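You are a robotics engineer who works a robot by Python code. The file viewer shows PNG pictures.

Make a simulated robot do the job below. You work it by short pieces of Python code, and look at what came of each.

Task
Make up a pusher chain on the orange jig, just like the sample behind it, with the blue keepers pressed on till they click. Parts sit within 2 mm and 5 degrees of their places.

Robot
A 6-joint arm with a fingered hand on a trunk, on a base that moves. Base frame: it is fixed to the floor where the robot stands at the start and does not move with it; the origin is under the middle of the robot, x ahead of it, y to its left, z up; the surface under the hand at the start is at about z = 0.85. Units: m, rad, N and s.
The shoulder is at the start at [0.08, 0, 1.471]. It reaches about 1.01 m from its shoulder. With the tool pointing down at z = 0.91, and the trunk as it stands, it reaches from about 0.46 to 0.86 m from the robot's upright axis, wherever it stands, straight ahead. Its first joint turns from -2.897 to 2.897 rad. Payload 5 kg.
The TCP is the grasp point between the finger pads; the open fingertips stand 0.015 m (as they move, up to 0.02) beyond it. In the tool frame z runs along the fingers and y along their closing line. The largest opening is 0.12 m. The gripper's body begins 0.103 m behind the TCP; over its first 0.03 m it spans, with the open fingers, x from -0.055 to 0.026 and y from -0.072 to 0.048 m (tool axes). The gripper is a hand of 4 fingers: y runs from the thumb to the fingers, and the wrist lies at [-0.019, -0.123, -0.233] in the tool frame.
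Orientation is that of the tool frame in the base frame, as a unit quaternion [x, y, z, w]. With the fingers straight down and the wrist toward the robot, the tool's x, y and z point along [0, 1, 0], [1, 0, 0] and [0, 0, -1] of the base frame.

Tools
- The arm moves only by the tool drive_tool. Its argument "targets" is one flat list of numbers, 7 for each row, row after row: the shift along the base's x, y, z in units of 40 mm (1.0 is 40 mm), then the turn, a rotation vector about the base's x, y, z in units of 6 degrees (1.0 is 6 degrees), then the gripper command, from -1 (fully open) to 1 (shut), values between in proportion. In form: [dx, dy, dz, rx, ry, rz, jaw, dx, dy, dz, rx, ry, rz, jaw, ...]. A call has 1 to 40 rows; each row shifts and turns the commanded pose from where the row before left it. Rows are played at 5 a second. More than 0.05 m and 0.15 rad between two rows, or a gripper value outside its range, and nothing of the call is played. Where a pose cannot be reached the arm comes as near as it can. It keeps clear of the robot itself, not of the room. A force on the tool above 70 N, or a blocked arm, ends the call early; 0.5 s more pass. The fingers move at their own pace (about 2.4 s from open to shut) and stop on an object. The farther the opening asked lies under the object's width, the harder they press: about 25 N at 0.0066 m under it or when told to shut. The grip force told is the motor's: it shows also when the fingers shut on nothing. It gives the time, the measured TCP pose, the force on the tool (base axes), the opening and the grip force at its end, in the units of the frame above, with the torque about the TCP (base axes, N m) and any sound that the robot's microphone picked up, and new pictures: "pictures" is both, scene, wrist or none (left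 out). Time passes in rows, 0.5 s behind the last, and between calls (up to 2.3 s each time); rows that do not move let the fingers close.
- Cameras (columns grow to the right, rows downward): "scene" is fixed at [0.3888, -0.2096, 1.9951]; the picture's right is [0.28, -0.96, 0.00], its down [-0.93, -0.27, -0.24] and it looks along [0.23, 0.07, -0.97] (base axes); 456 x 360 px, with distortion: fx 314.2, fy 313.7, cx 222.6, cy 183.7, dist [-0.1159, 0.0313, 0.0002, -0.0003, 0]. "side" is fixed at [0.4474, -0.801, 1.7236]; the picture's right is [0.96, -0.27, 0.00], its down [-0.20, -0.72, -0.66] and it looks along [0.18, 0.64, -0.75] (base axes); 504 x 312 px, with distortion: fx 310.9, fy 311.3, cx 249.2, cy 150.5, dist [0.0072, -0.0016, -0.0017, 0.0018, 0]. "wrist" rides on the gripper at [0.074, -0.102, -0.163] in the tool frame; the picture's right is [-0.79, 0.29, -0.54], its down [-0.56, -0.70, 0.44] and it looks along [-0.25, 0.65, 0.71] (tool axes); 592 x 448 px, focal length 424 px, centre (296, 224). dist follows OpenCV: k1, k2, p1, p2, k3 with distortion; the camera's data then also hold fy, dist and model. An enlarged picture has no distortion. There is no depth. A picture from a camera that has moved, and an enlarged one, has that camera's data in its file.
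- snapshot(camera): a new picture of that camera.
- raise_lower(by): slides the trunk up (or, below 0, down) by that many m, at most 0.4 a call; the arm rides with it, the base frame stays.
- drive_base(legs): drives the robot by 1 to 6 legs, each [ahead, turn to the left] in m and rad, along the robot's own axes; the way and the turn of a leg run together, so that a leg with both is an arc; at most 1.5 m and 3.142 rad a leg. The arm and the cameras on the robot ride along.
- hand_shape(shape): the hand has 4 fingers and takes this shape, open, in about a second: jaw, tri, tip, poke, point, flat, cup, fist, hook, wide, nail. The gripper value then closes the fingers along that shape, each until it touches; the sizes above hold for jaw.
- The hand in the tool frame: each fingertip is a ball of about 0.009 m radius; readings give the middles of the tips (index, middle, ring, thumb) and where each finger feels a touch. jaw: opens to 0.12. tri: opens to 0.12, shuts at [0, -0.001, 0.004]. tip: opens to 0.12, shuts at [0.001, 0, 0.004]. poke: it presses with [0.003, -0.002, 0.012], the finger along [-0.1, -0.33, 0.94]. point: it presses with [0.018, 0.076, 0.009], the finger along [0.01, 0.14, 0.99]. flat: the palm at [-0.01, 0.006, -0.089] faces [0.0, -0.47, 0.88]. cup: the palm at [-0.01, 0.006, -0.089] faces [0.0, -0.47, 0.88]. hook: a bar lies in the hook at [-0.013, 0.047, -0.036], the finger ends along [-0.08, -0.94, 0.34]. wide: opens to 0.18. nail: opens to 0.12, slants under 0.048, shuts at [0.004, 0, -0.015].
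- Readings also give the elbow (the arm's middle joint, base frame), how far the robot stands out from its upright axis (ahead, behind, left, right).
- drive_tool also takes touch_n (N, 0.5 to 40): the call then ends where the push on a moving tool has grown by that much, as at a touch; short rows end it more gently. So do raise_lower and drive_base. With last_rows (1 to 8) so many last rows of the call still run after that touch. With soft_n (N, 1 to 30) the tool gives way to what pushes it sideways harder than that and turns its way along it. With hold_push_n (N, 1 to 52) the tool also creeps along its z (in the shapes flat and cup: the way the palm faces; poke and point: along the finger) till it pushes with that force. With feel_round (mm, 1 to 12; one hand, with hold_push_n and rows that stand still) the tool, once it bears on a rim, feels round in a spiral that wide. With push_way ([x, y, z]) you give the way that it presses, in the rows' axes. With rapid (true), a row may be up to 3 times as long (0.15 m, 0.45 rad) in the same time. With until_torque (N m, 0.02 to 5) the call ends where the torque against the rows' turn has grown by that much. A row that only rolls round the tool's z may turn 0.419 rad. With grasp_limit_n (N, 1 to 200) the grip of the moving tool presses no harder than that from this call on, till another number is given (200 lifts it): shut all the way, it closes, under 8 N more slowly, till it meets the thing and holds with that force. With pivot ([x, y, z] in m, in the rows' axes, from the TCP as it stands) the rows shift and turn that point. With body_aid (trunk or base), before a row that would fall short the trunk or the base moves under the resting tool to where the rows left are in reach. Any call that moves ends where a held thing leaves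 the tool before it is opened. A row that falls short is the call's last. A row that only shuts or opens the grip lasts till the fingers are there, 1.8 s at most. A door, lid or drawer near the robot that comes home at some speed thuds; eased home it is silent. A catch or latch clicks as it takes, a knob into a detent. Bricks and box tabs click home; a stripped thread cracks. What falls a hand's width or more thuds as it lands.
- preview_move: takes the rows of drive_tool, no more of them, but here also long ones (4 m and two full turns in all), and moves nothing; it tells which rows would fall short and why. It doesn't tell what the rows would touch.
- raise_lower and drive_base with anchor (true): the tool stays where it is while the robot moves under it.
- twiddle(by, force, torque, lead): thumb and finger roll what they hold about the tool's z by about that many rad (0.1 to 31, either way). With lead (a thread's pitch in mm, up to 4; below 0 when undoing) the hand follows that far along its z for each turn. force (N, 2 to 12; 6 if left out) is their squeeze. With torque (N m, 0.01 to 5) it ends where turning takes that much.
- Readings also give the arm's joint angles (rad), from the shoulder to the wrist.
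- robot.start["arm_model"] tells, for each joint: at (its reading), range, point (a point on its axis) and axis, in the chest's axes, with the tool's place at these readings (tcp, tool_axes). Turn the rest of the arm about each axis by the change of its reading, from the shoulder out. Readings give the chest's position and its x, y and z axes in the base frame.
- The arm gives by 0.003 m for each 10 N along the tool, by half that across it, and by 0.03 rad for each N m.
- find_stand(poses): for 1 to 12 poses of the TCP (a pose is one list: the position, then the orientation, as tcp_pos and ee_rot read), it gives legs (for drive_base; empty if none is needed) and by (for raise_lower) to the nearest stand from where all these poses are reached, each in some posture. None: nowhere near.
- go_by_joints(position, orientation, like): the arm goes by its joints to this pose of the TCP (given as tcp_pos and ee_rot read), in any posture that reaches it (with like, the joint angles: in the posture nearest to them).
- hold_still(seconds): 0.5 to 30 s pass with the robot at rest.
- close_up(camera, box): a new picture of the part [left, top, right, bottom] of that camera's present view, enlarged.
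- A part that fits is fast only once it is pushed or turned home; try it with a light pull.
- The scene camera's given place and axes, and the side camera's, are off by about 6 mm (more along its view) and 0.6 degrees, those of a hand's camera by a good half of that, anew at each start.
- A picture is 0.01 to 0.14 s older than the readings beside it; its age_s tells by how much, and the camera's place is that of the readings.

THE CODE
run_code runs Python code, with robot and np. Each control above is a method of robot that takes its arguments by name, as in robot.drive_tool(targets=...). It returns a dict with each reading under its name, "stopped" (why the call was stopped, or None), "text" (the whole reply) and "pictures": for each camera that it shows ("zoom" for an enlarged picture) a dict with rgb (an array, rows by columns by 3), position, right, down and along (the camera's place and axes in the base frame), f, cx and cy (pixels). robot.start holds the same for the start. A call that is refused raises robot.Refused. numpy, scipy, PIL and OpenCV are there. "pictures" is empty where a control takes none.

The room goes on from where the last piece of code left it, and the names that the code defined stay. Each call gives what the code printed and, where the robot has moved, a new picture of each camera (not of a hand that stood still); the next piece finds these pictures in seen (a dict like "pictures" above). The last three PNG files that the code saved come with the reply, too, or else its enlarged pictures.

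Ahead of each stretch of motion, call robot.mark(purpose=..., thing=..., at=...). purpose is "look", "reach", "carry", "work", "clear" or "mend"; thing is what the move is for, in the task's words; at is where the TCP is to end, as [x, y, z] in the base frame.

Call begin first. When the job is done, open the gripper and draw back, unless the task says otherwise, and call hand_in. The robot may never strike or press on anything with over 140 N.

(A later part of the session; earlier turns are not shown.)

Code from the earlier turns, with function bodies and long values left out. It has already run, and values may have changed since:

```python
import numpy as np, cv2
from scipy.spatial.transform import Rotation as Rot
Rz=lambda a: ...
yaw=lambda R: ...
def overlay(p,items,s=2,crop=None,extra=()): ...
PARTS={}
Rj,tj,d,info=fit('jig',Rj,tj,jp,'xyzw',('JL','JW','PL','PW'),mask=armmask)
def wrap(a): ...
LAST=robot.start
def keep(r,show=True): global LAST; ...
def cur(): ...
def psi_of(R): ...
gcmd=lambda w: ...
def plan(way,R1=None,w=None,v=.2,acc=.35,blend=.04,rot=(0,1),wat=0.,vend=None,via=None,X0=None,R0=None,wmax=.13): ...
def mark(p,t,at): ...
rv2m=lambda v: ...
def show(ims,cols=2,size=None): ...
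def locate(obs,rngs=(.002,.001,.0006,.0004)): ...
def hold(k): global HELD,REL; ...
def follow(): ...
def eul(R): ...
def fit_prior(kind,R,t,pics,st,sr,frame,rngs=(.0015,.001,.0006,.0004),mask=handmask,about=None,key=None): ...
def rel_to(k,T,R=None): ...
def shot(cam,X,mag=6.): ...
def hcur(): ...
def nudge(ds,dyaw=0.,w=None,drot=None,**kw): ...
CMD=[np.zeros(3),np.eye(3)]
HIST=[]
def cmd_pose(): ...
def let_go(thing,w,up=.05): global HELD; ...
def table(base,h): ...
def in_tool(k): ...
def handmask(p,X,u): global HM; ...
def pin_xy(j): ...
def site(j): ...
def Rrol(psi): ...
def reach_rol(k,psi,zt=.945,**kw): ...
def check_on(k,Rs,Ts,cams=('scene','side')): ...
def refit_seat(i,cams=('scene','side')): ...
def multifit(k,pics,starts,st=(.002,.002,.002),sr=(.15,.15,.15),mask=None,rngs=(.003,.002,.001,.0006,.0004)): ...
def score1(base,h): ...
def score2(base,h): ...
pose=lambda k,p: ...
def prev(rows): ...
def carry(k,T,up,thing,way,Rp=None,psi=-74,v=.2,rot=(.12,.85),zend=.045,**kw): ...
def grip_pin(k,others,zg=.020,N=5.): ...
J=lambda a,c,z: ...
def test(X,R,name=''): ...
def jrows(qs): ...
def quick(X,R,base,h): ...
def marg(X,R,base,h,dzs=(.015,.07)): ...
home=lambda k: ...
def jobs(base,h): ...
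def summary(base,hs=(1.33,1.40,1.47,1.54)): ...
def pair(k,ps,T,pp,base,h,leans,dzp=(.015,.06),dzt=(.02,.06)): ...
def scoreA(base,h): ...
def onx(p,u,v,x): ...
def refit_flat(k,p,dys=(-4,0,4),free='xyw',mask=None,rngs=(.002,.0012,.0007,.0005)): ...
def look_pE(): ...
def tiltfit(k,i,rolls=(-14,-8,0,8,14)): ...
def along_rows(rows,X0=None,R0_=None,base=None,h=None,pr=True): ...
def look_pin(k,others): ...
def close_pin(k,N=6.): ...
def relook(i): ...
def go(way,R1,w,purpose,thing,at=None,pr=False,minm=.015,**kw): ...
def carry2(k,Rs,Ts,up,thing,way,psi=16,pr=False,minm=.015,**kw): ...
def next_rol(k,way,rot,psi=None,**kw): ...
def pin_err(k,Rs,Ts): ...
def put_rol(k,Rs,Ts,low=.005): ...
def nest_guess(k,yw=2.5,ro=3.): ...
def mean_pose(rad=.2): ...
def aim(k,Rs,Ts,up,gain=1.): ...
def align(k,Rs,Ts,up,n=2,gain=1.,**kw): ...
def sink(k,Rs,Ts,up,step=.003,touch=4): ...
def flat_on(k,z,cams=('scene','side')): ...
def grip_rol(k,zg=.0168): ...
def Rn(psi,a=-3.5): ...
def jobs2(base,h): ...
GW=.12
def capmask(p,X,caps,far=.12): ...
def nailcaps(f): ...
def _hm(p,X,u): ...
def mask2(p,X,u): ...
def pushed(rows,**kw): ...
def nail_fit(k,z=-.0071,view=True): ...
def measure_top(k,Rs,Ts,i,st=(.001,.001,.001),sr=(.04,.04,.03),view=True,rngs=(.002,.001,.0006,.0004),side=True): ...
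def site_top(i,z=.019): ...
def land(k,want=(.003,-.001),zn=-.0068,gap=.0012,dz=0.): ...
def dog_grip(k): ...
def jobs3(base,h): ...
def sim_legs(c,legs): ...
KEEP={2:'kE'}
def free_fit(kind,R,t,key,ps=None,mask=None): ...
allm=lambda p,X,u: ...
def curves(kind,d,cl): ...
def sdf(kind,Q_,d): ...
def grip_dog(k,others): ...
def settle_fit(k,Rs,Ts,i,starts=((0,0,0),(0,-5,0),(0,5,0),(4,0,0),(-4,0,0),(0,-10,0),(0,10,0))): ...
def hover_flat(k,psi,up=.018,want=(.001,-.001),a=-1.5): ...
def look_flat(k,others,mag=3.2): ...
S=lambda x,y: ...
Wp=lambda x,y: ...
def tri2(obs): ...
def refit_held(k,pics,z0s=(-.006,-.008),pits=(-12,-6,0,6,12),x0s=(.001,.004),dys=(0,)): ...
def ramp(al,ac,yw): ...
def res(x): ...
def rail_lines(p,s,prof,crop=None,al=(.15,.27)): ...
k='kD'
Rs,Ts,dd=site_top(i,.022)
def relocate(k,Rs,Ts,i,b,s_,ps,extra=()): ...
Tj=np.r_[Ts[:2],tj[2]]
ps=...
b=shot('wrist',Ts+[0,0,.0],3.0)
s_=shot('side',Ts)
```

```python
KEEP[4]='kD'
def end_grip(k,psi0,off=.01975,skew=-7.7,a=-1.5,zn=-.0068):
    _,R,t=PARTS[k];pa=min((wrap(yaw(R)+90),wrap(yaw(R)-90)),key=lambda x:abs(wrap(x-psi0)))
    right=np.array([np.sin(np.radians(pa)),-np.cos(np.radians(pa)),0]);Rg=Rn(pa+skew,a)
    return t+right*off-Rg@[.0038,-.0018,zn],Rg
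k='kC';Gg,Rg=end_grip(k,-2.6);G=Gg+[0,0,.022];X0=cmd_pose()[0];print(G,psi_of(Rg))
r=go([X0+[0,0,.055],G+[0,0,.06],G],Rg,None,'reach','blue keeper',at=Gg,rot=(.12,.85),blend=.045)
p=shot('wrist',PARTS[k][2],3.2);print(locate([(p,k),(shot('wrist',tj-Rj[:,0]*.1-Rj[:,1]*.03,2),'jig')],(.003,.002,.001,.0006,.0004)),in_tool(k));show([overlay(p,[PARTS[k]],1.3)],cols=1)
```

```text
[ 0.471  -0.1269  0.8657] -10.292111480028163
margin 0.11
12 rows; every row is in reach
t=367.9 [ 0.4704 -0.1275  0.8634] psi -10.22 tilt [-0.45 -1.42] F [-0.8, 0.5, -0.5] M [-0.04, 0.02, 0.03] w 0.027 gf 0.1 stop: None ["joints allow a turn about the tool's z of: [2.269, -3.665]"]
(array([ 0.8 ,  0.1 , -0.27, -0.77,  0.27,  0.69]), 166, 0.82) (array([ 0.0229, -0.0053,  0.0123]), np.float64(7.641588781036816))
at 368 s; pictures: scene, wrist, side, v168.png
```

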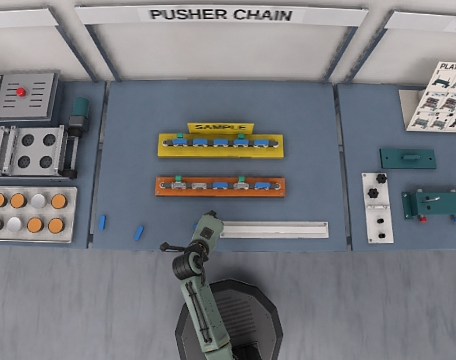

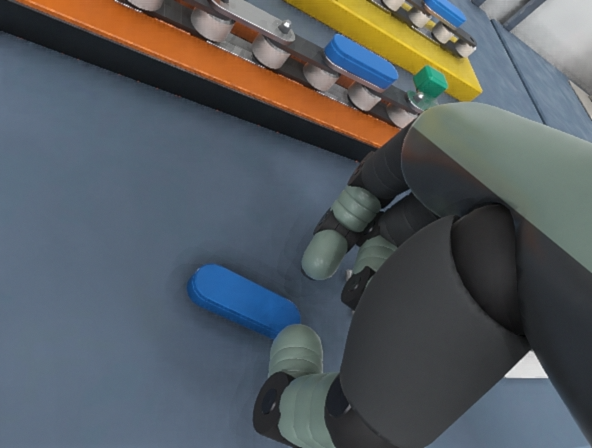

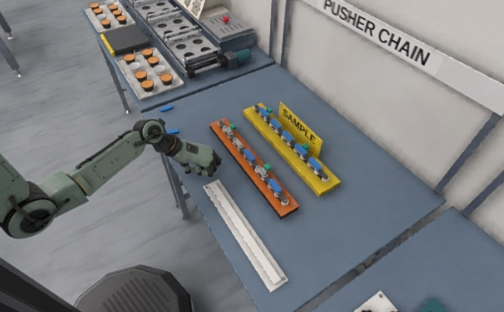

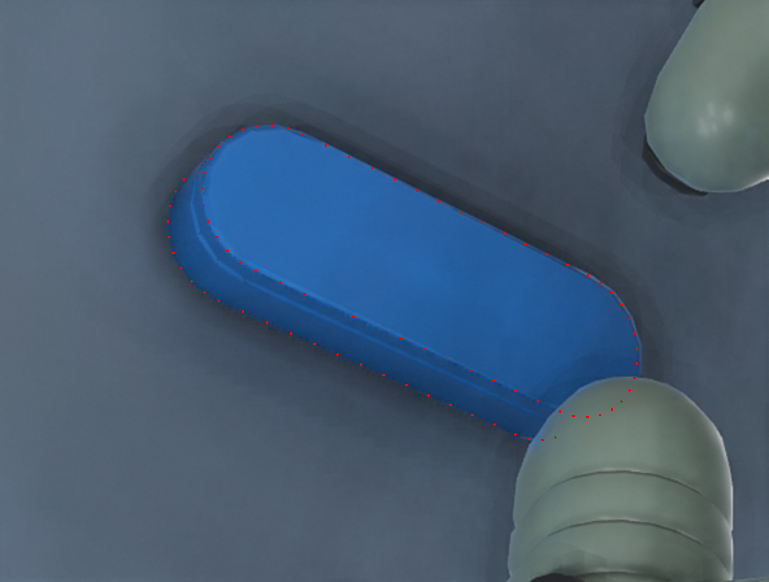

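```python
def land2(Gg,gap=.0012):
    e=Gg-mean_pose()[0]+[0,0,gap]
    nudge([e*[1,1,.3],e*[0,0,.35],e*[0,0,.25],e*[0,0,.1]])
    for n in range(3):
        r=pushed([[0,0,0,0,0,0,gcmd(GW)]]*3,hold_push_n=3)
        if r['contact_force'][2]>1.5 or 'touch' in r['text']: break
def balls_on(k):
    X,Rh=hcur();_,R,t=PARTS[k];R=R if R[:,1]@Rh[:,1]>0 else R@Rz(np.pi)
    return np.round(np.array([(X+Rh@f-t)@R for f in ([.0048,.013,-.0148],[.0028,-.0177,-.0166])])*1e3,1)
land2(Gg)
p=shot('wrist',PARTS[k][2],3.0);print(locate([(p,k),(shot('wrist',tj-Rj[:,0]*.1-Rj[:,1]*.03,2),'jig')],(.003,.002,.001,.0006,.0004)),in_tool(k),LAST['fingertips']);print(balls_on(k));show([overlay(p,[PARTS[k]],1.3)],cols=1)
```

```text
t=369.0 [ 0.4715 -0.1281  0.8449] psi -10.23 tilt [-0.37 -1.35] F [-0.1, 0.2, -0.2] M [-0.01, -0.01, 0.0] w 0.027 gf 0.1 stop: None ["joints allow a turn about the tool's z of: [2.269, -3.665]"]
t=370.0 [ 0.4716 -0.1283  0.8438] psi -10.23 tilt [-0.29 -1.44] F [-0.8, 0.0, 2.9] M [-0.03, 0.02, -0.04] w 0.028 gf 0.2 stop: None ['mean force: [0.16, 0.06, 1.83]', 'touch: [[0.008, 0.0183, -0.006], -, -, [0.0017, -0.0236, -0.0076]]', "joints allow a turn about the tool's z of: [2.269, -3.665]"]
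(array([ 0.76,  1.09,  0.28,  0.17, -0.9 ,  0.21]), 157, 0.7) (array([ 0.0235, -0.0054, -0.0065]), np.float64(7.625943212799285)) [[0.0036, 0.0234, -0.014], [-0.0117, -0.0038, -0.0558], [-0.0331, -0.0096, -0.0639], [0.0015, -0.0237, -0.0172]]
[[ 21.   15.5   8.8]
 [ 18.9 -15.2   9.8]]
at 370 s; pictures: scene, wrist, side, v169.png
```

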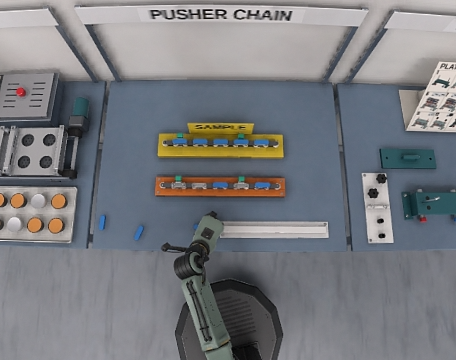

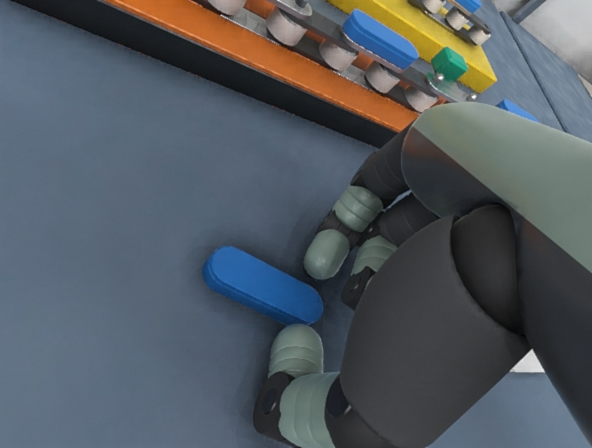

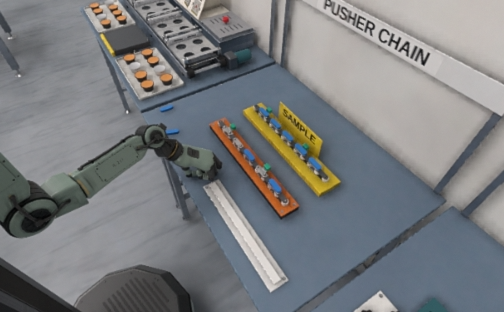

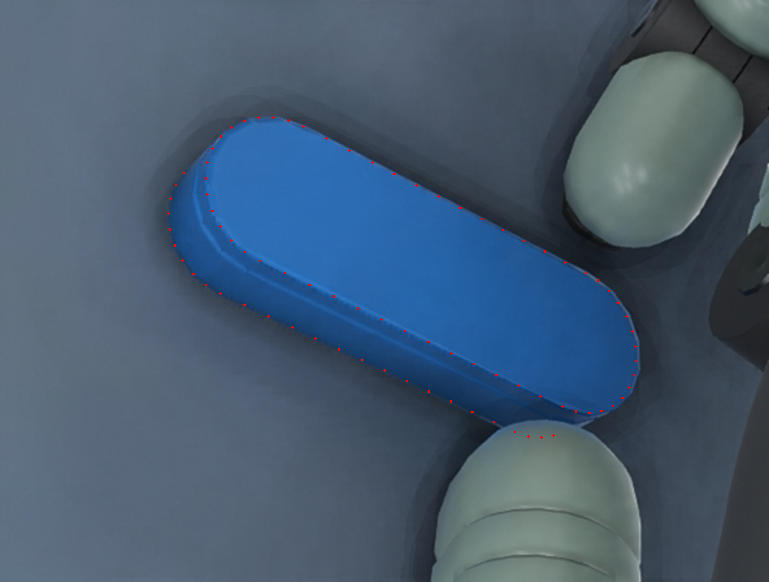

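```python
r=pushed([[0,0,0,0,0,0,1]]*4,hold_push_n=3,grasp_limit_n=6);print(LAST['fingertips'])
def refit_end(k,pics,starts=((0,0,0),(0,0,3),(0,0,-3),(0,4,0),(0,-4,0),(0,9,0),(0,-9,0))):
    X,Rh=hcur();kind,R0_,t0=PARTS[k];c=X+Rh@[.0038,-.002,-.015];out=[]
    for s in starts:
      for dz in(0,.001):
        dR=rv2m(Rh@np.radians(s));R,t,info=fit_prior(kind,dR@R0_,c+dR@(t0-c)+Rh[:,2]*dz,pics,(.001,.0007,.001),(.06,.1,.06),Rh,about=c,mask=mask2,rngs=(.002,.001,.0006,.0004),key=k)
        out.append((info['inl']*sum(info['n']),R,t,info))
    _,R,t,info=max(out,key=lambda a:a[0]);print([round(o[0]) for o in out],info['inl'],info['n']);PARTS[k][1:]=R,t;hold(k);print(eul(R),in_tool(k));print(balls_on(k))
p=shot('wrist',PARTS[k][2],3.0);refit_end(k,[p]);im0=overlay(p,[PARTS[k]],1.3)
i=3;Rs,Ts,dd=site_top(i,.022);mark('carry','blue keeper',Ts+Rs[:,0]*.02-[0,0,.006])
if LAST['gripper_force']>3:
    r=nudge([[0,0,.003],[0,0,.006],[0,0,.005]],w=0);hcur();follow()
    p=shot('wrist',PARTS[k][2],3.0);s_=shot('side',PARTS[k][2]);refit_end(k,[p]);show([im0,overlay(p,[PARTS[k]],1.3)])
```

```text
t=371.3 [ 0.4716 -0.1284  0.8436] psi -10.23 tilt [-0.38 -1.51] F [0.2, 0.2, 2.0] M [0.03, 0.05, -0.02] w 0.0141 gf 5.8 stop: None ['mean force: [-0.06, -0.22, 2.7]', 'touch: [[0.0055, 0.0066, -0.0143], -, -, [0.0031, -0.0118, -0.0158]]', "joints allow a turn about the tool's z of: [2.269, -3.665]"]
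[[0.005, 0.0139, -0.0154], [-0.0123, -0.0045, -0.0575], [-0.0337, -0.0078, -0.0676], [0.0038, -0.0182, -0.0169]]
[61, 61, 15, 61, 61, 61, 61, 61, 61, 61, 19, 20, 61, 61] 0.94 [65]
[-0.13 -0.3 ] (array([ 0.0245, -0.0062, -0.0084]), np.float64(10.567828845242005))
[[ 22.9  15.1   6.9]
 [ 19.3 -15.5   7.8]]
t=372.4 [ 0.4718 -0.1279  0.8565] psi -10.14 tilt [-0.29 -1.44] F [-0.6, 0.0, 0.0] M [0.01, 0.01, 0.02] w 0.0121 gf 3.0 stop: None ['touch: [[0.0057, 0.0066, -0.015], -, -, [0.0041, -0.0102, -0.0156]]', "joints allow a turn about the tool's z of: [2.269, -3.665]"]
[61, 61, 16, 20, 61, 61, 57, 57, 61, 61, 17, 20, 62, 61] 0.97 [64]
[-1.93 -3.84] (array([ 0.0242, -0.0064, -0.0068]), np.float64(10.434856481547882))
[[ 23.   15.2   7.6]
 [ 19.5 -15.5   7.8]]
at 372 s; pictures: scene, wrist, side, v170.png
```

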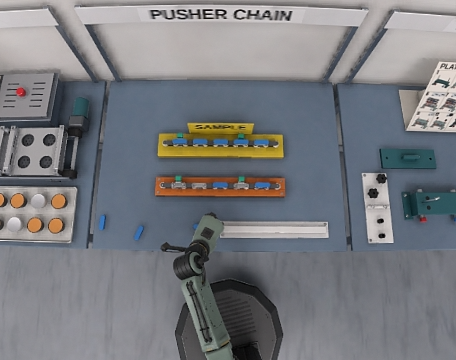

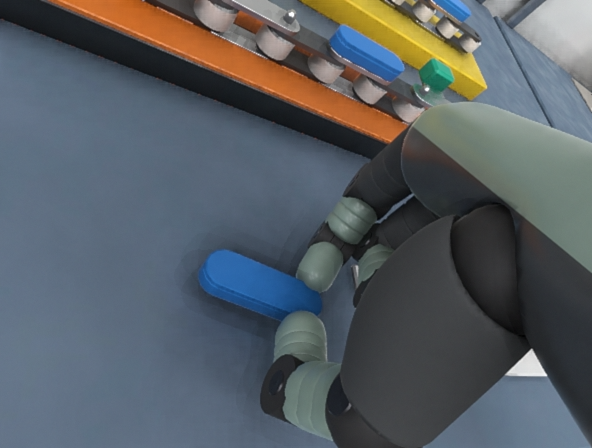

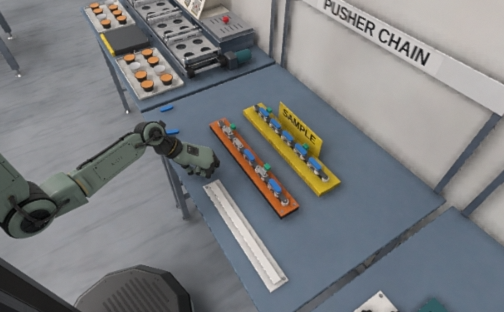

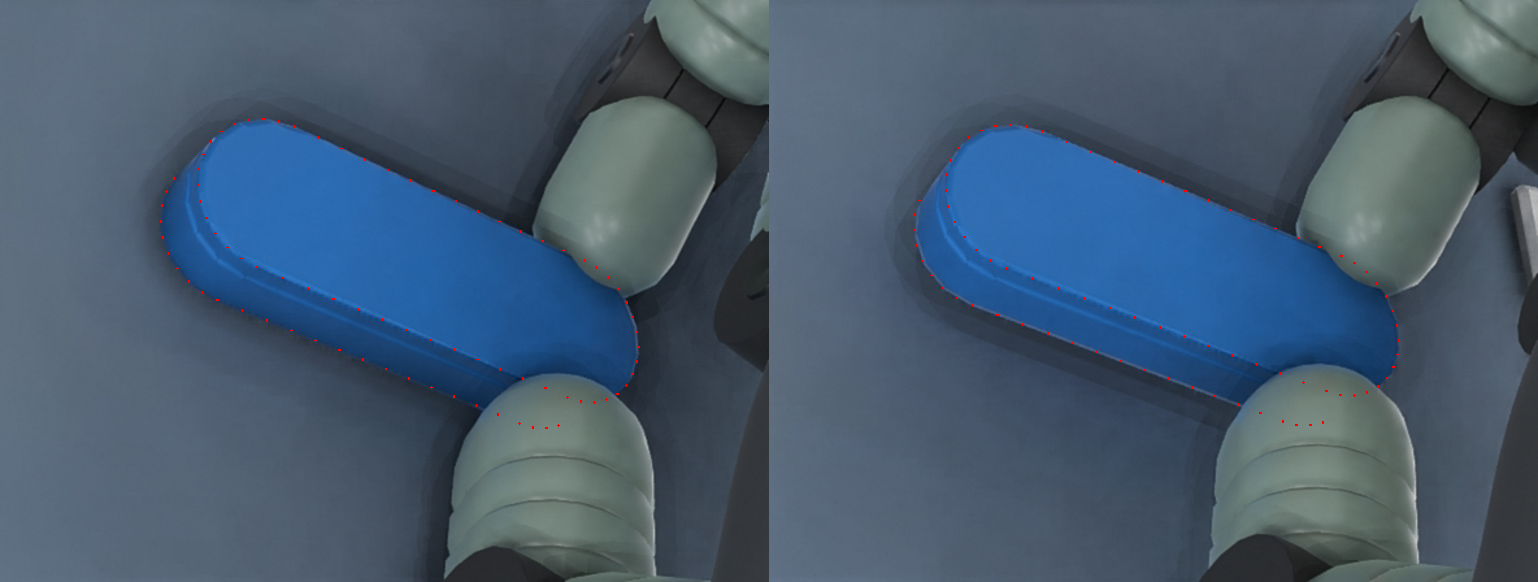

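```python
ck=LAST['clock']
r=robot.hold_still(seconds=1.0);keep(r);HIST.append((LAST['clock'],CMD[0].copy(),CMD[1].copy(),None));hcur();follow()
p=shot('wrist',PARTS[k][2],3.0);refit_end(k,[p]);show([overlay(p,[PARTS[k]],1.3)],cols=1)
```

```text
t=373.4 [ 0.4717 -0.1279  0.8567] psi -10.14 tilt [-0.29 -1.44] F [-0.5, -0.1, 0.2] M [-0.02, 0.02, 0.06] w 0.0122 gf 3.2 stop: None ['mean force: [0.03, -0.01, -0.34]', 'touch: [[0.0054, 0.0071, -0.0149], -, -, [0.0038, -0.0098, -0.0156]]']
[62, 64, 62, 63, 62, 55, 62, 64, 62, 54, 18, 56, 40, 12] 1.0 [64]
[-2.42 -4.39] (array([ 0.024 , -0.0064, -0.0065]), np.float64(10.409156066021467))
[[ 22.9  15.1   7.8]
 [ 19.4 -15.6   7.7]]
at 373 s; pictures: scene, wrist, side, v171.png
```

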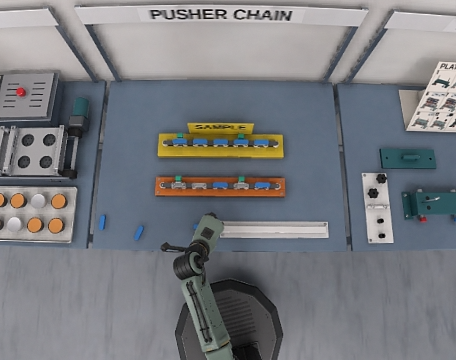

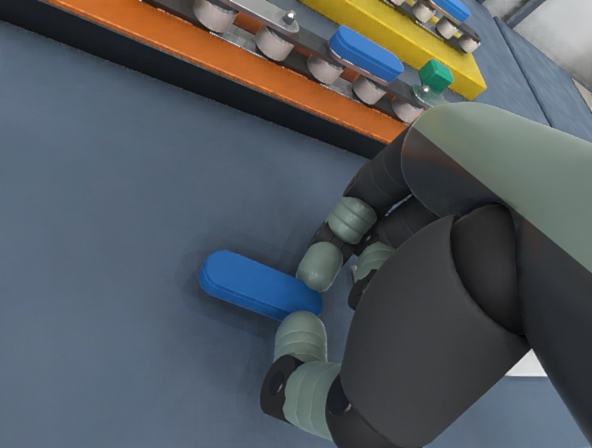

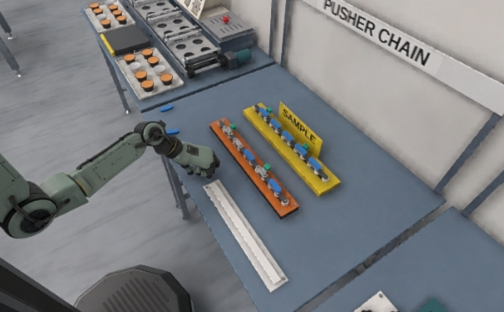

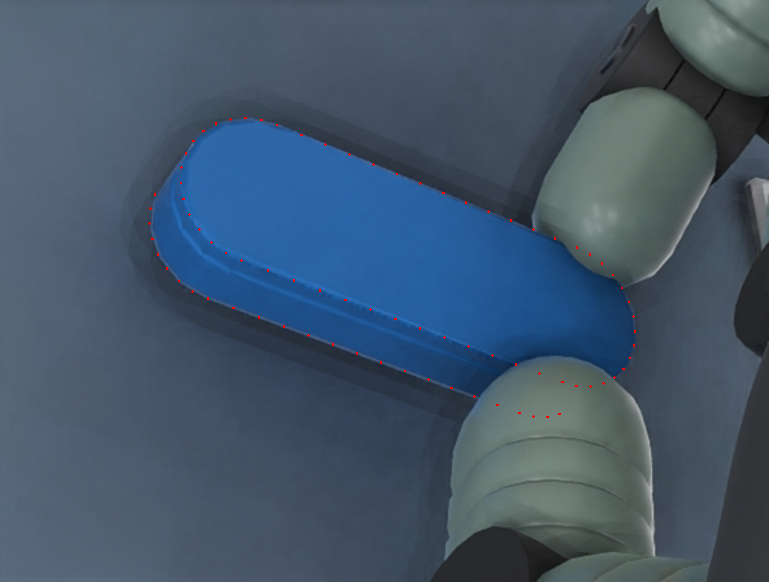

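```python
X,Rh=hcur();c=X+Rh@[.0038,-.002,-.015];_,R,t=PARTS[k];R=R if R[:,1]@Rh[:,1]>0 else R@Rz(np.pi)
dR=rv2m(-R[:,1]*np.radians(1.5));print((dR@(t-c)-(t-c))*1e3);PARTS[k][1:]=dR@R,c+dR@(t-c);hold(k)
r=carry2(k,Rs,Ts,.017,'blue keeper',way=lambda a,b:[np.r_[a[:2]+(b-a)[:2]*.1,b[2]+.025],b+[0,0,.025]],psi=8,rot=(.05,.85),blend=.045,acc=.2)
if not r['stopped']:
    b,s_,ps=measure_top(k,Rs,Ts,i,view=False);refit_end(k,[b,s_]);relocate(k,Rs,Ts,i,b,s_,ps,['kE']);print(balls_on(k))
```

```text
[-0.0223 -0.2339 -0.5355]
margin 0.12
13 rows; every row is in reach
t=376.4 [ 0.6667 -0.2212  0.9056] psi 5.94 tilt [ 6.61 -2.09] F [0.2, 0.0, 0.2] M [0.0, 0.03, 0.01] w 0.0118 gf 3.2 stop: None ['touch: [[0.006, 0.0062, -0.0157], -, -, [0.0051, -0.009, -0.0156]]', "joints allow a turn about the tool's z of: [2.094, -1.571]"]
hand (array([ 0.95,  1.42, -0.4 , -0.14, -1.16,  0.03]), 146, 0.59) part {'dt': array([ 0.14, -0.27,  0.19]), 'dr': array([-1.  , -0.86,  1.9 ]), 'n': [66, 2], 'inl': 0.91}
kC off mm (along, across, up) [-0.89  1.54 17.52] yaw -2.03 roll/pitch [ 0.64 -0.69] [24.2 -6.  -5.3]
[62, 64, 63, 64, 57, 56, 62, 63, 57, 43, 60, 62, 27, 21] 0.96 [65, 2]
[ 0.72 -0.89] (array([ 0.0241, -0.0059, -0.0052]), np.float64(8.38766967828208))
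[[ 22.9  15.4   7.8]
 [ 20.6 -15.3   8.3]]
(array([ 0.72,  1.57, -0.78,  0.67, -0.85, -3.31]), 280, 0.62)
{'dt': array([ 0.03, -0.06, -0.1 ]), 'dr': array([ 0.04,  0.04, -0.02]), 'n': [65, 1], 'inl': 0.95} off mm (along, across, up) [-1.08  1.45 17.16] yaw -2.36 roll/pitch [ 0.69 -0.8 ] [24.2 -5.9 -5.3]
[[-1.06  2.23 16.89]
 [-1.1   0.67 17.43]]
[[ 22.9  15.5   7.7]
 [ 20.6 -15.2   8.2]]
at 376 s; pictures: scene, wrist, side, v172.png
```

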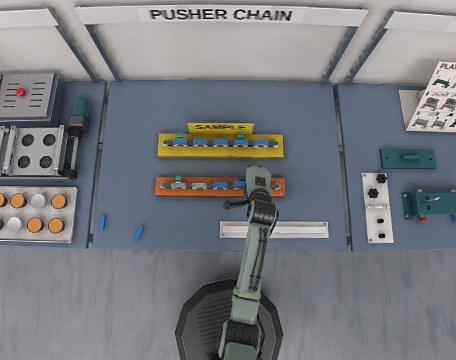

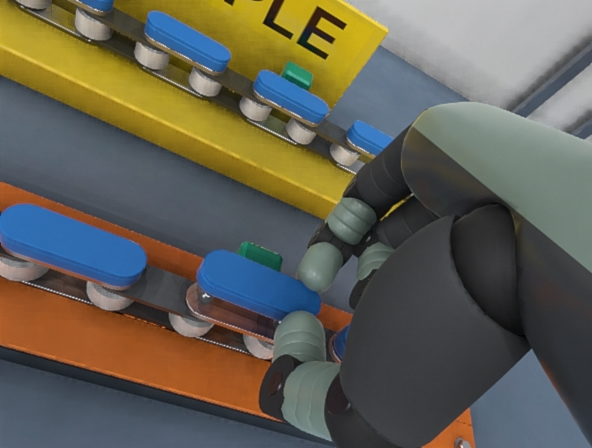

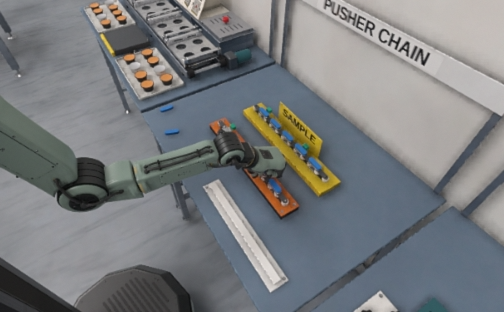

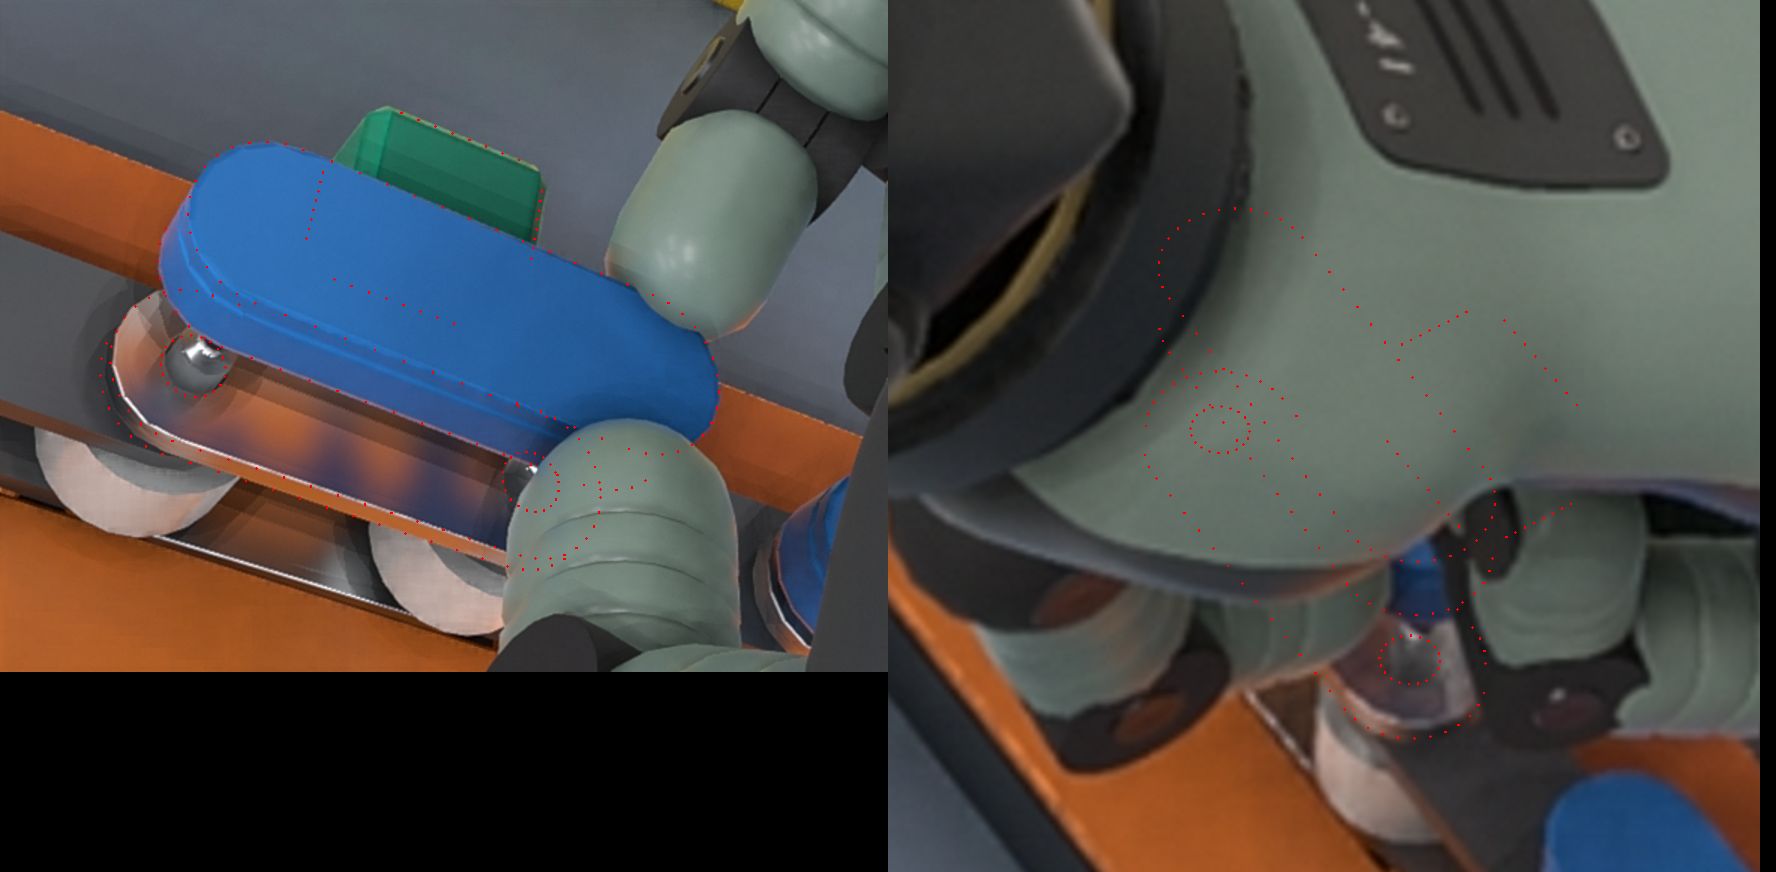

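```python
X,Rh=hcur();Xm,Rm_=mean_pose();print('now - mean',(X-Xm)@Rs*1e3,np.degrees(Rot.from_matrix(Rh@Rm_.T).as_rotvec()))
def sink2(k,Rs,Ts,up,step=.0025,touch=2.5,wm=.4,dyaw=0.,dpit=0.):
    X,Rh=hcur();Xm,Rm_=mean_pose();_,R,t=PARTS[k];R=R if R[:,0]@Rs[:,0]>0 else R@Rz(np.pi)
    dR=rv2m(Rs@np.radians([0,dpit,dyaw]))@Rs@R.T
    X0=X+(Xm-X)*wm;R0_=rv2m(Rot.from_matrix(Rm_@Rh.T).as_rotvec()*wm)@Rh
    e=Ts+[0,0,up]+(Rs@R.T)@(X-t)-X0;rv=Rot.from_matrix(dR@Rh@R0_.T).as_rotvec();n=max(1,int(np.ceil(-e[2]/step)));print('lateral',np.round(e@Rs*1e3,2),np.degrees(rv))
    return nudge([e*[1,1,0]+[0,0,-.0008]]+[[0,0,(e[2]+.0008)/n]]*n,drot=np.degrees(rv),touch_n=touch)
r=sink2(k,Rs,Ts,.002,dyaw=.4,dpit=.3)
b,s_,ps=measure_top(k,Rs,Ts,i,view=False);refit_end(k,[b,s_]);relocate(k,Rs,Ts,i,b,s_,ps,['kE']);print(balls_on(k))
```

```text
now - mean [ 0.824   1.2555 -0.8839] [ 0.0904  0.0637 -0.1173]
lateral [  1.2   -0.05 -15.88] [0.9143 0.9846 2.7117]
t=378.4 [ 0.668  -0.2216  0.8904] psi 8.73 tilt [ 7.31 -0.99] F [-0.1, -0.4, 0.2] M [0.02, -0.01, -0.05] w 0.0121 gf 2.8 stop: None ['touch: [[0.0051, 0.0076, -0.0154], -, -, [0.0048, -0.0101, -0.0161]]', "joints allow a turn about the tool's z of: [1.92, -1.396]"]
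hand (array([ 0.22,  0.91, -0.55,  0.41, -1.09, -0.6 ]), 130, 0.58) part {'dt': array([ 0.38, -0.8 , -1.32]), 'dr': array([ 1.09, -0.86,  0.77]), 'n': [49, 1], 'inl': 0.68}
kC off mm (along, across, up) [-0.1   0.3   2.96] yaw -0.02 roll/pitch [-1.09 -0.61] [24.7 -6.3 -6.4]
[57, 58, 61, 61, 34, 35, 61, 60, 46, 35, 60, 61, 12, 17] 0.94 [65]
[-0.49  2.82] (array([ 0.0249, -0.0068, -0.0074]), np.float64(9.335943896081446))
[[ 23.5  15.8   6.9]
 [ 20.7 -14.8   6.8]]
(array([ 0.31,  1.2 , -1.11,  0.92, -0.83, -1.66]), 231, 0.71)
{'dt': array([ 0.01, -0.03, -0.04]), 'dr': array([-0.  ,  0.06, -0.03]), 'n': [64], 'inl': 0.94} off mm (along, across, up) [-0.53  0.02  3.51] yaw 1.49 roll/pitch [-0.48  2.92] [24.9 -6.8 -7.5]
[[-0.49 -0.47  4.48]
 [-0.56  0.51  2.54]]
[[ 23.5  15.9   6.8]
 [ 20.7 -14.8   6.8]]
at 378 s; pictures: scene, wrist, side, v173.png
```

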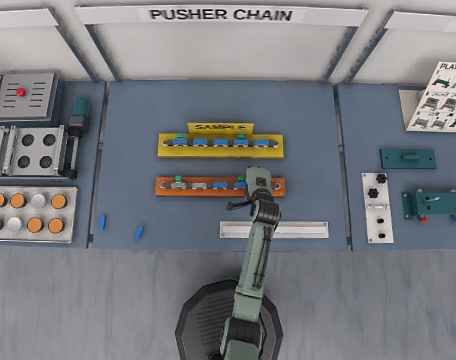

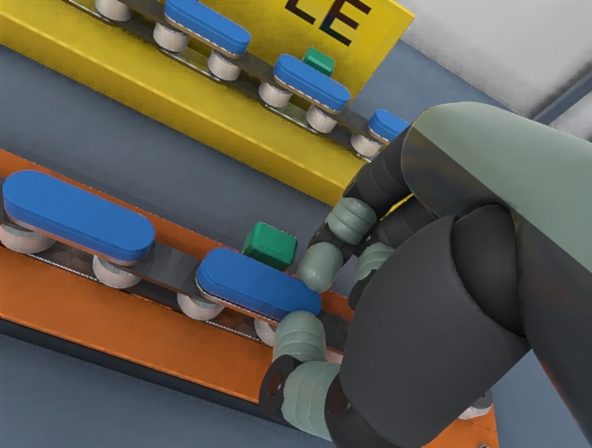

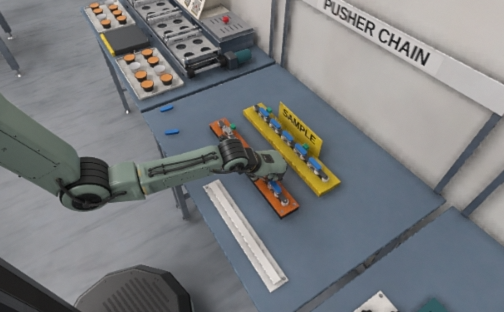

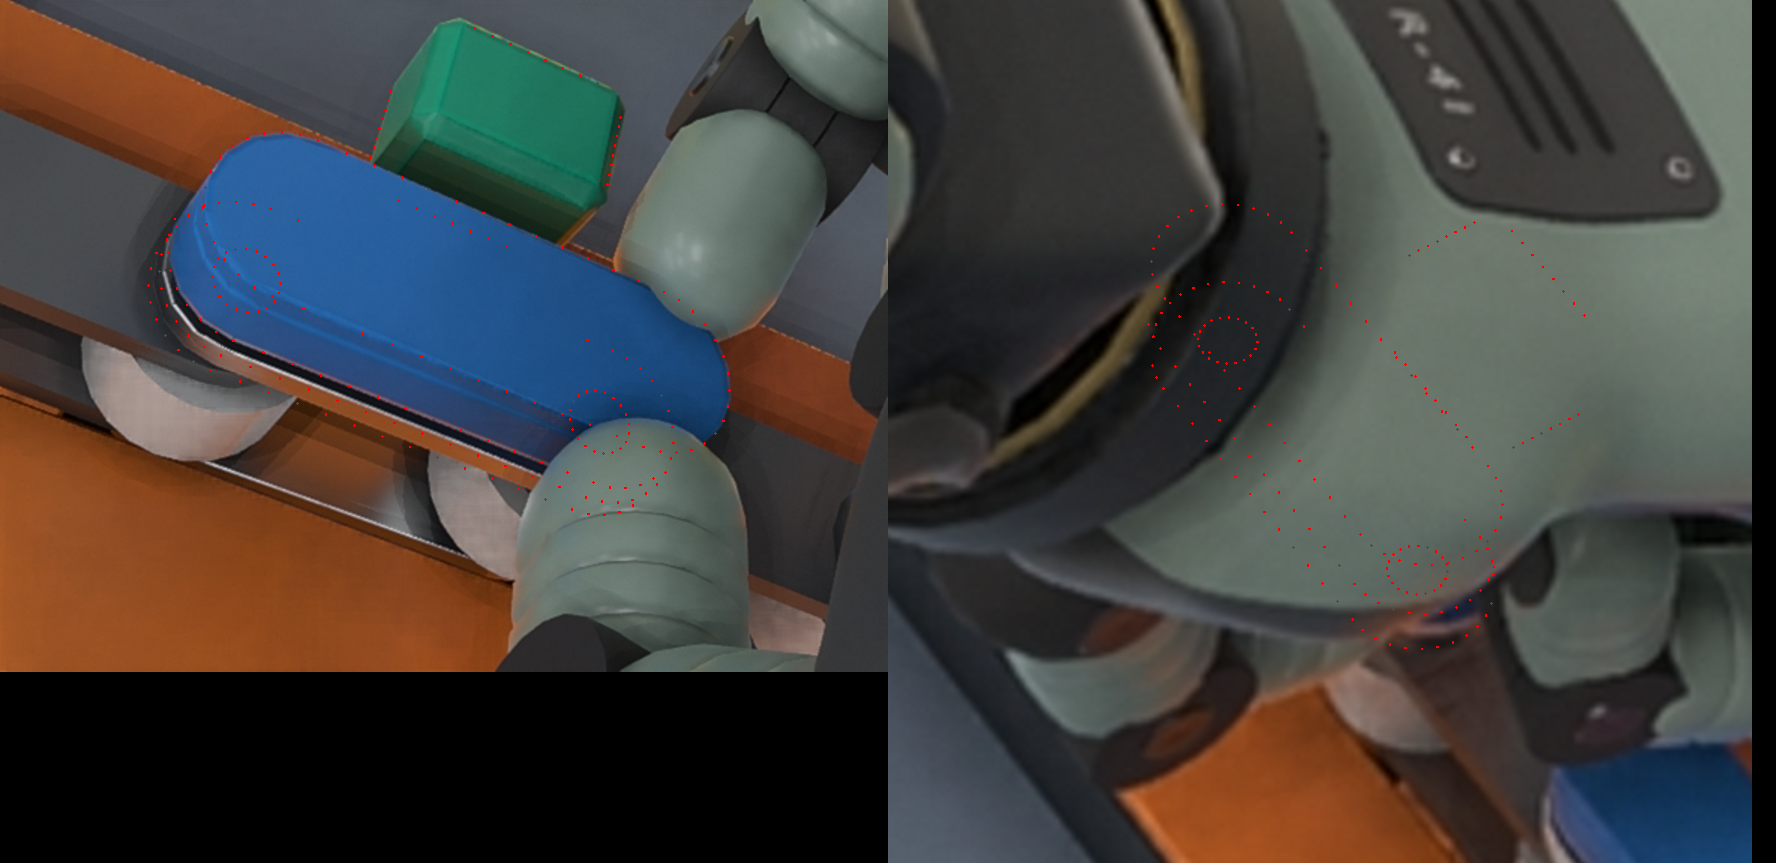

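```python
let_go('blue keeper',.028);KEEP[3]='kC';PARTS['kC'][1:]=Rs.copy(),Ts+[0,0,.0022]
hcur();print(locate([(shot('wrist',PARTS['kE'][2]+[0,0,.004],3.0),'kE'),(shot('wrist',np.r_[Ts[:2],tj[2]]-Rj[:,0]*.045,2.4),'jig')],(.003,.0015,.0008,.0005)))
show([overlay(shot('wrist',Ts+[0,0,.004],3.0),[PARTS['kC']],1.3)],cols=1)
k='kA';G,Rg=hover_flat(k,104,up=.022,want=(.0037,-.0015));X0,R0c=cmd_pose()
rows=plan([X0+[0,0,.055],G+[0,0,.055],G],Rg,None,X0=X0,R0=R0c,rot=(.12,.85),blend=.05);print(along_rows(rows,pr=False),G,psi_of(Rg))
```

```text
t=379.9 [ 0.6682 -0.2217  0.8901] psi 8.73 tilt [ 7.39 -0.9 ] F [-1.2, -0.1, 1.0] M [0.0, 0.03, 0.0] w 0.0274 gf 0.0 stop: None ['mean force: [-0.14, 0.11, 0.3]', "joints allow a turn about the tool's z of: [1.92, -1.396]"]
(array([ 0.42,  1.  , -0.67, -0.77, -1.47,  0.29]), 154, 0.75)
0.271966584496208 [0.3862 0.2547 0.8657] 104.04704567109059
at 380 s; pictures: scene, wrist, side, v174.png
```

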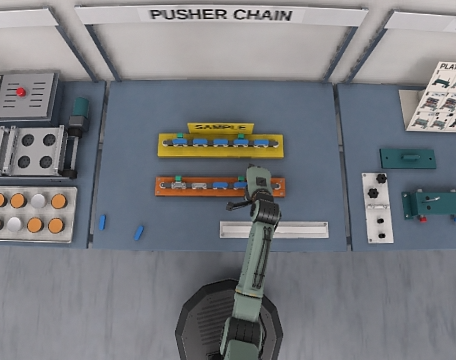

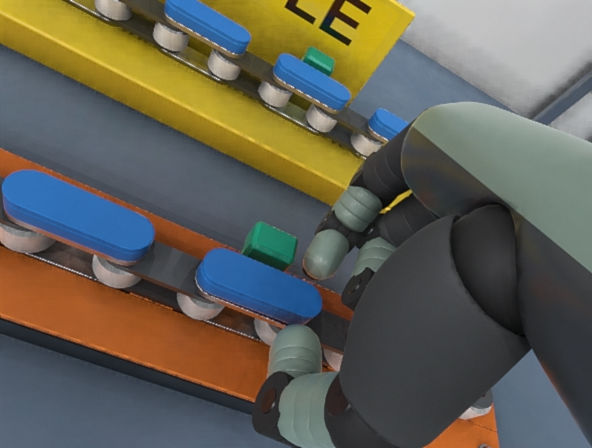

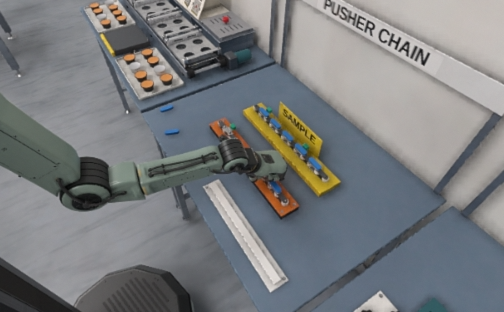

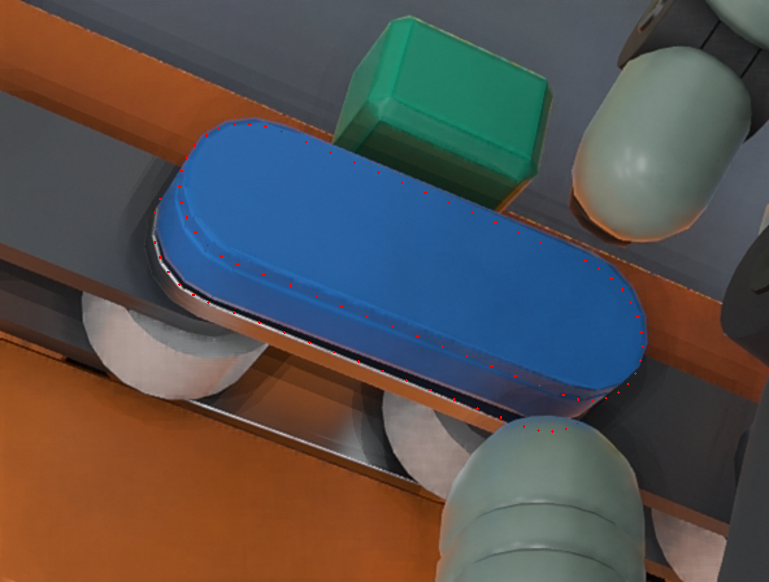

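```python
r=go([X0+[0,0,.06],G+[0,0,.06],G],Rg,None,'reach','blue keeper',at=G-[0,0,.022],rot=(.1,.85),blend=.05)
p=shot('wrist',PARTS[k][2],3.2);print(locate([(p,k)],(.004,.003,.002,.001,.0006,.0004)),in_tool(k));show([overlay(p,[PARTS[k]],1.3)],cols=1)
for j,i_ in(('kE',2),('kC',3),('kD',4)):
    R0_,T0,_=site_top(i_,.023);R,t,info,ps=free_fit('kee' if False else PARTS[j][0],R0_,T0,j);print(j,np.round((t-T0)@Rj*1e3,2),round((t[2]-tj[2])*1e3,2),round(yaw(R)-yaw(R0_),2),info['n'],round(info['inl'],2))
```

```text
margin 0.27
22 rows; every row is in reach
t=384.8 [0.3862 0.2534 0.866 ] psi 104.13 tilt [1.44 0.52] F [-0.3, 0.4, 0.4] M [0.01, 0.0, -0.02] w 0.0274 gf 0.1 stop: None ["joints allow a turn about the tool's z of: [1.92, -0.175]"]
(array([-0.5 ,  0.01, -0.7 , -0.03,  0.17, -0.39]), 67, 0.92) (array([ 0.0023, -0.001 ,  0.0148]), np.float64(0.007537538682157674))
kE [ 0.35 -0.22  0.33] 23.33 0.1 [79, 84] 0.88
kC [0.52 1.16 1.23] 24.23 1.02 [74, 83] 0.75
kD [0.6  0.27 1.54] 24.54 -1.71 [82, 84] 0.74
at 385 s; pictures: scene, wrist, side, v175.png
```

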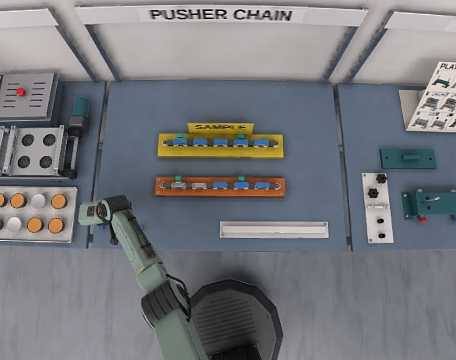

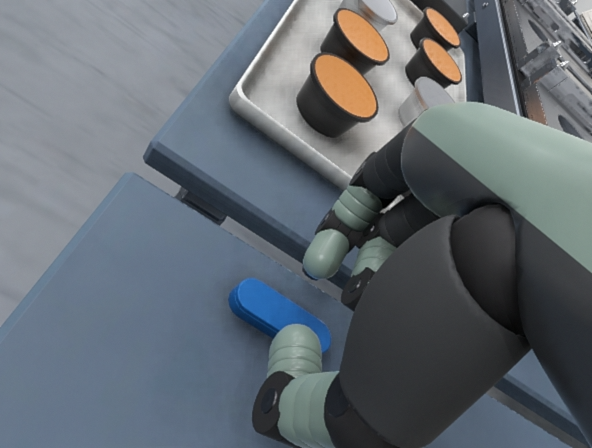

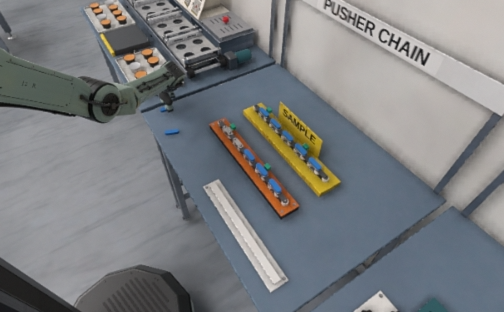

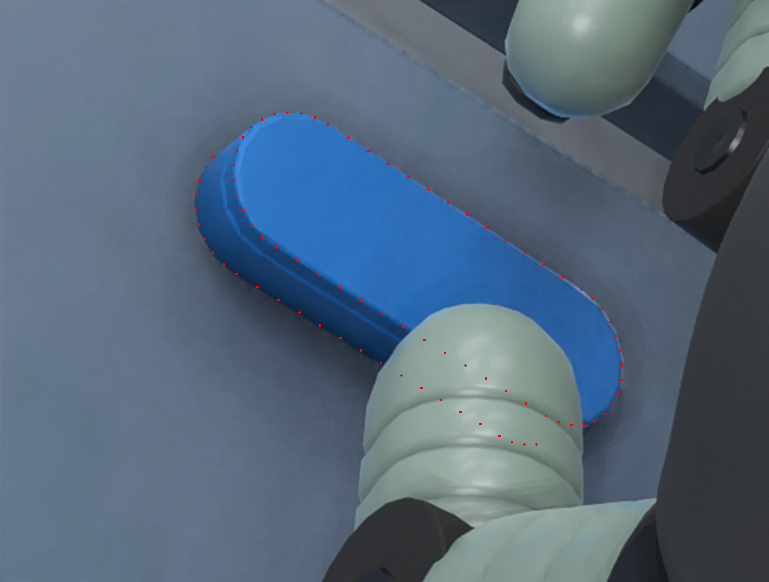

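```python
land(k,want=(.0037,-.0018))
r=pushed([[0,0,0,0,0,0,1]]*4,hold_push_n=3,grasp_limit_n=6);print(LAST['fingertips'])
p=shot('wrist',PARTS[k][2]+[0,0,.003],3.2);refit_held(k,[p],z0s=(-.007,-.008),pits=(0,),x0s=(.0022,.0037,.0052),dys=(0,));im=overlay(p,[PARTS[k]],1.3)
i=1;Rs,Ts,dd=site_top(i,.022)
if LAST['gripper_force']>3 and LAST['grip_width']>.008:
    X,Rh=hcur();PARTS[k][1]=Rz(np.radians(yaw(PARTS[k][1])));l=in_tool(k)[0];PARTS[k][2]=X+Rh@[l[0]+.0004,-.0023,-.0065];hold(k)
    r=carry2(k,Rs,Ts,.0135,'blue keeper',way=lambda a,b:[a+[0,0,.09],b+[0,0,.035]],psi=16,rot=(.1,.85),blend=.05,acc=.2)
    if not r['stopped']:
        b,s_,ps=settle_fit(k,Rs,Ts,i);relocate(k,Rs,Ts,i,b,s_,ps,['t2'])
```

```text
t=386.1 [0.3874 0.2557 0.845 ] psi 104.02 tilt [1.45 0.41] F [0.0, 0.3, -0.5] M [0.01, -0.01, -0.01] w 0.0274 gf 0.0 stop: None ["joints allow a turn about the tool's z of: [1.745, 0.0]"]
t=386.8 [0.387  0.2554 0.8457] psi 104.02 tilt [1.45 0.41] F [-1.0, -0.6, 2.7] M [-0.05, -0.03, 0.0] w 0.0275 gf 0.1 stop: None ['mean force: [-0.05, -0.37, 1.32]', 'touch: [[0.008, 0.0182, -0.0041], -, -, [0.003, -0.0238, -0.0063]]', "joints allow a turn about the tool's z of: [1.745, 0.0]"]
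[[0.0036, 0.024, -0.0153], [-0.0111, -0.0052, -0.0556], [-0.0331, -0.0086, -0.0658], [0.0029, -0.0243, -0.0157]] (array([ 0.0036, -0.0022, -0.0056]), np.float64(0.02742047108554857))
t=388.1 [0.3872 0.2564 0.8428] psi 104.02 tilt [1.45 0.41] F [-0.5, 0.3, 1.6] M [-0.01, 0.01, 0.0] w 0.0141 gf 6.3 stop: None ['mean force: [-0.12, 0.35, 2.05]', 'touch: [[0.0057, 0.0075, -0.0145], -, -, [0.003, -0.0128, -0.0164]]', "joints allow a turn about the tool's z of: [1.745, 0.0]"]
[[0.0053, 0.0144, -0.0153], [-0.0114, -0.005, -0.0598], [-0.0327, -0.008, -0.0682], [0.0033, -0.0189, -0.0171]]
46 [ 4.5 -3.3 -9. ] [ 2.8  0.4 -3.3]
46 [ 4.5 -3.3 -9. ] [ 2.8  0.4 -3.3]
46 [ 4.5 -3.3 -9. ] [ 2.7  0.4 -3.3]
46 [ 4.5 -3.4 -9.1] [ 2.8  0.4 -3.3]
46 [ 4.6 -3.4 -9.1] [ 2.8  0.5 -3.4]
margin 0.09
21 rows; every row is in reach
t=392.8 [ 0.618  -0.057   0.9028] psi 12.59 tilt [ 0.29 -1.11] F [0.1, 0.6, -0.6] M [-0.02, 0.0, -0.02] w 0.0102 gf 5.8 stop: None ['touch: [[0.0018, 0.0058, -0.0087], -, -, [0.0001, -0.0111, -0.0104]]', "joints allow a turn about the tool's z of: [1.571, -1.745]"]
hand (array([ 0.83,  1.24, -0.2 , -0.58,  0.48,  0.63]), 139, 0.77) part {'dt': array([-0.39,  0.1 ,  1.04]), 'dr': array([-0.03,  2.1 ,  0.47]), 'n': [14, 18], 'inl': 0.72}
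kA off mm (along, across, up) [-0.91  0.74 12.44] yaw -0.31 roll/pitch [-0.25  2.13] [ 4.3 -2.2 -5.6]
[28, 35, 34, 29, 30, 23, 37] 0.71 [17, 35]
hand (array([ 0.84,  1.23, -0.22, -0.6 ,  0.41,  0.75]), 140, 0.8) part {'dt': array([-0.64, -0.16, -0.05]), 'dr': array([-0.68, -1.69,  0.47]), 'n': [19, 35], 'inl': 0.61}
kA off mm (along, across, up) [-1.27 -0.06 12.14] yaw 0.04 roll/pitch [-0.36 10.  ] [ 4.6 -3.  -5.4]
[[-0.98 -0.08 15.44]
 [-1.56 -0.05  8.84]]
(array([ 0.9 ,  1.21, -0.32, -0.89, -0.56,  1.67]), 276, 0.69)
{'dt': array([-0.01, -0.01, -0.07]), 'dr': array([ 0.21, -0.26, -0.07]), 'n': [18, 36], 'inl': 0.59} off mm (along, across, up) [-1.22 -0.04 12.11] yaw 0.13 roll/pitch [-0.53  9.72] [ 4.6 -3.  -5.4]
[[-0.95 -0.08 15.32]
 [-1.5   0.    8.9 ]]
at 393 s; pictures: scene, wrist, side, v176.png, v177.png
```

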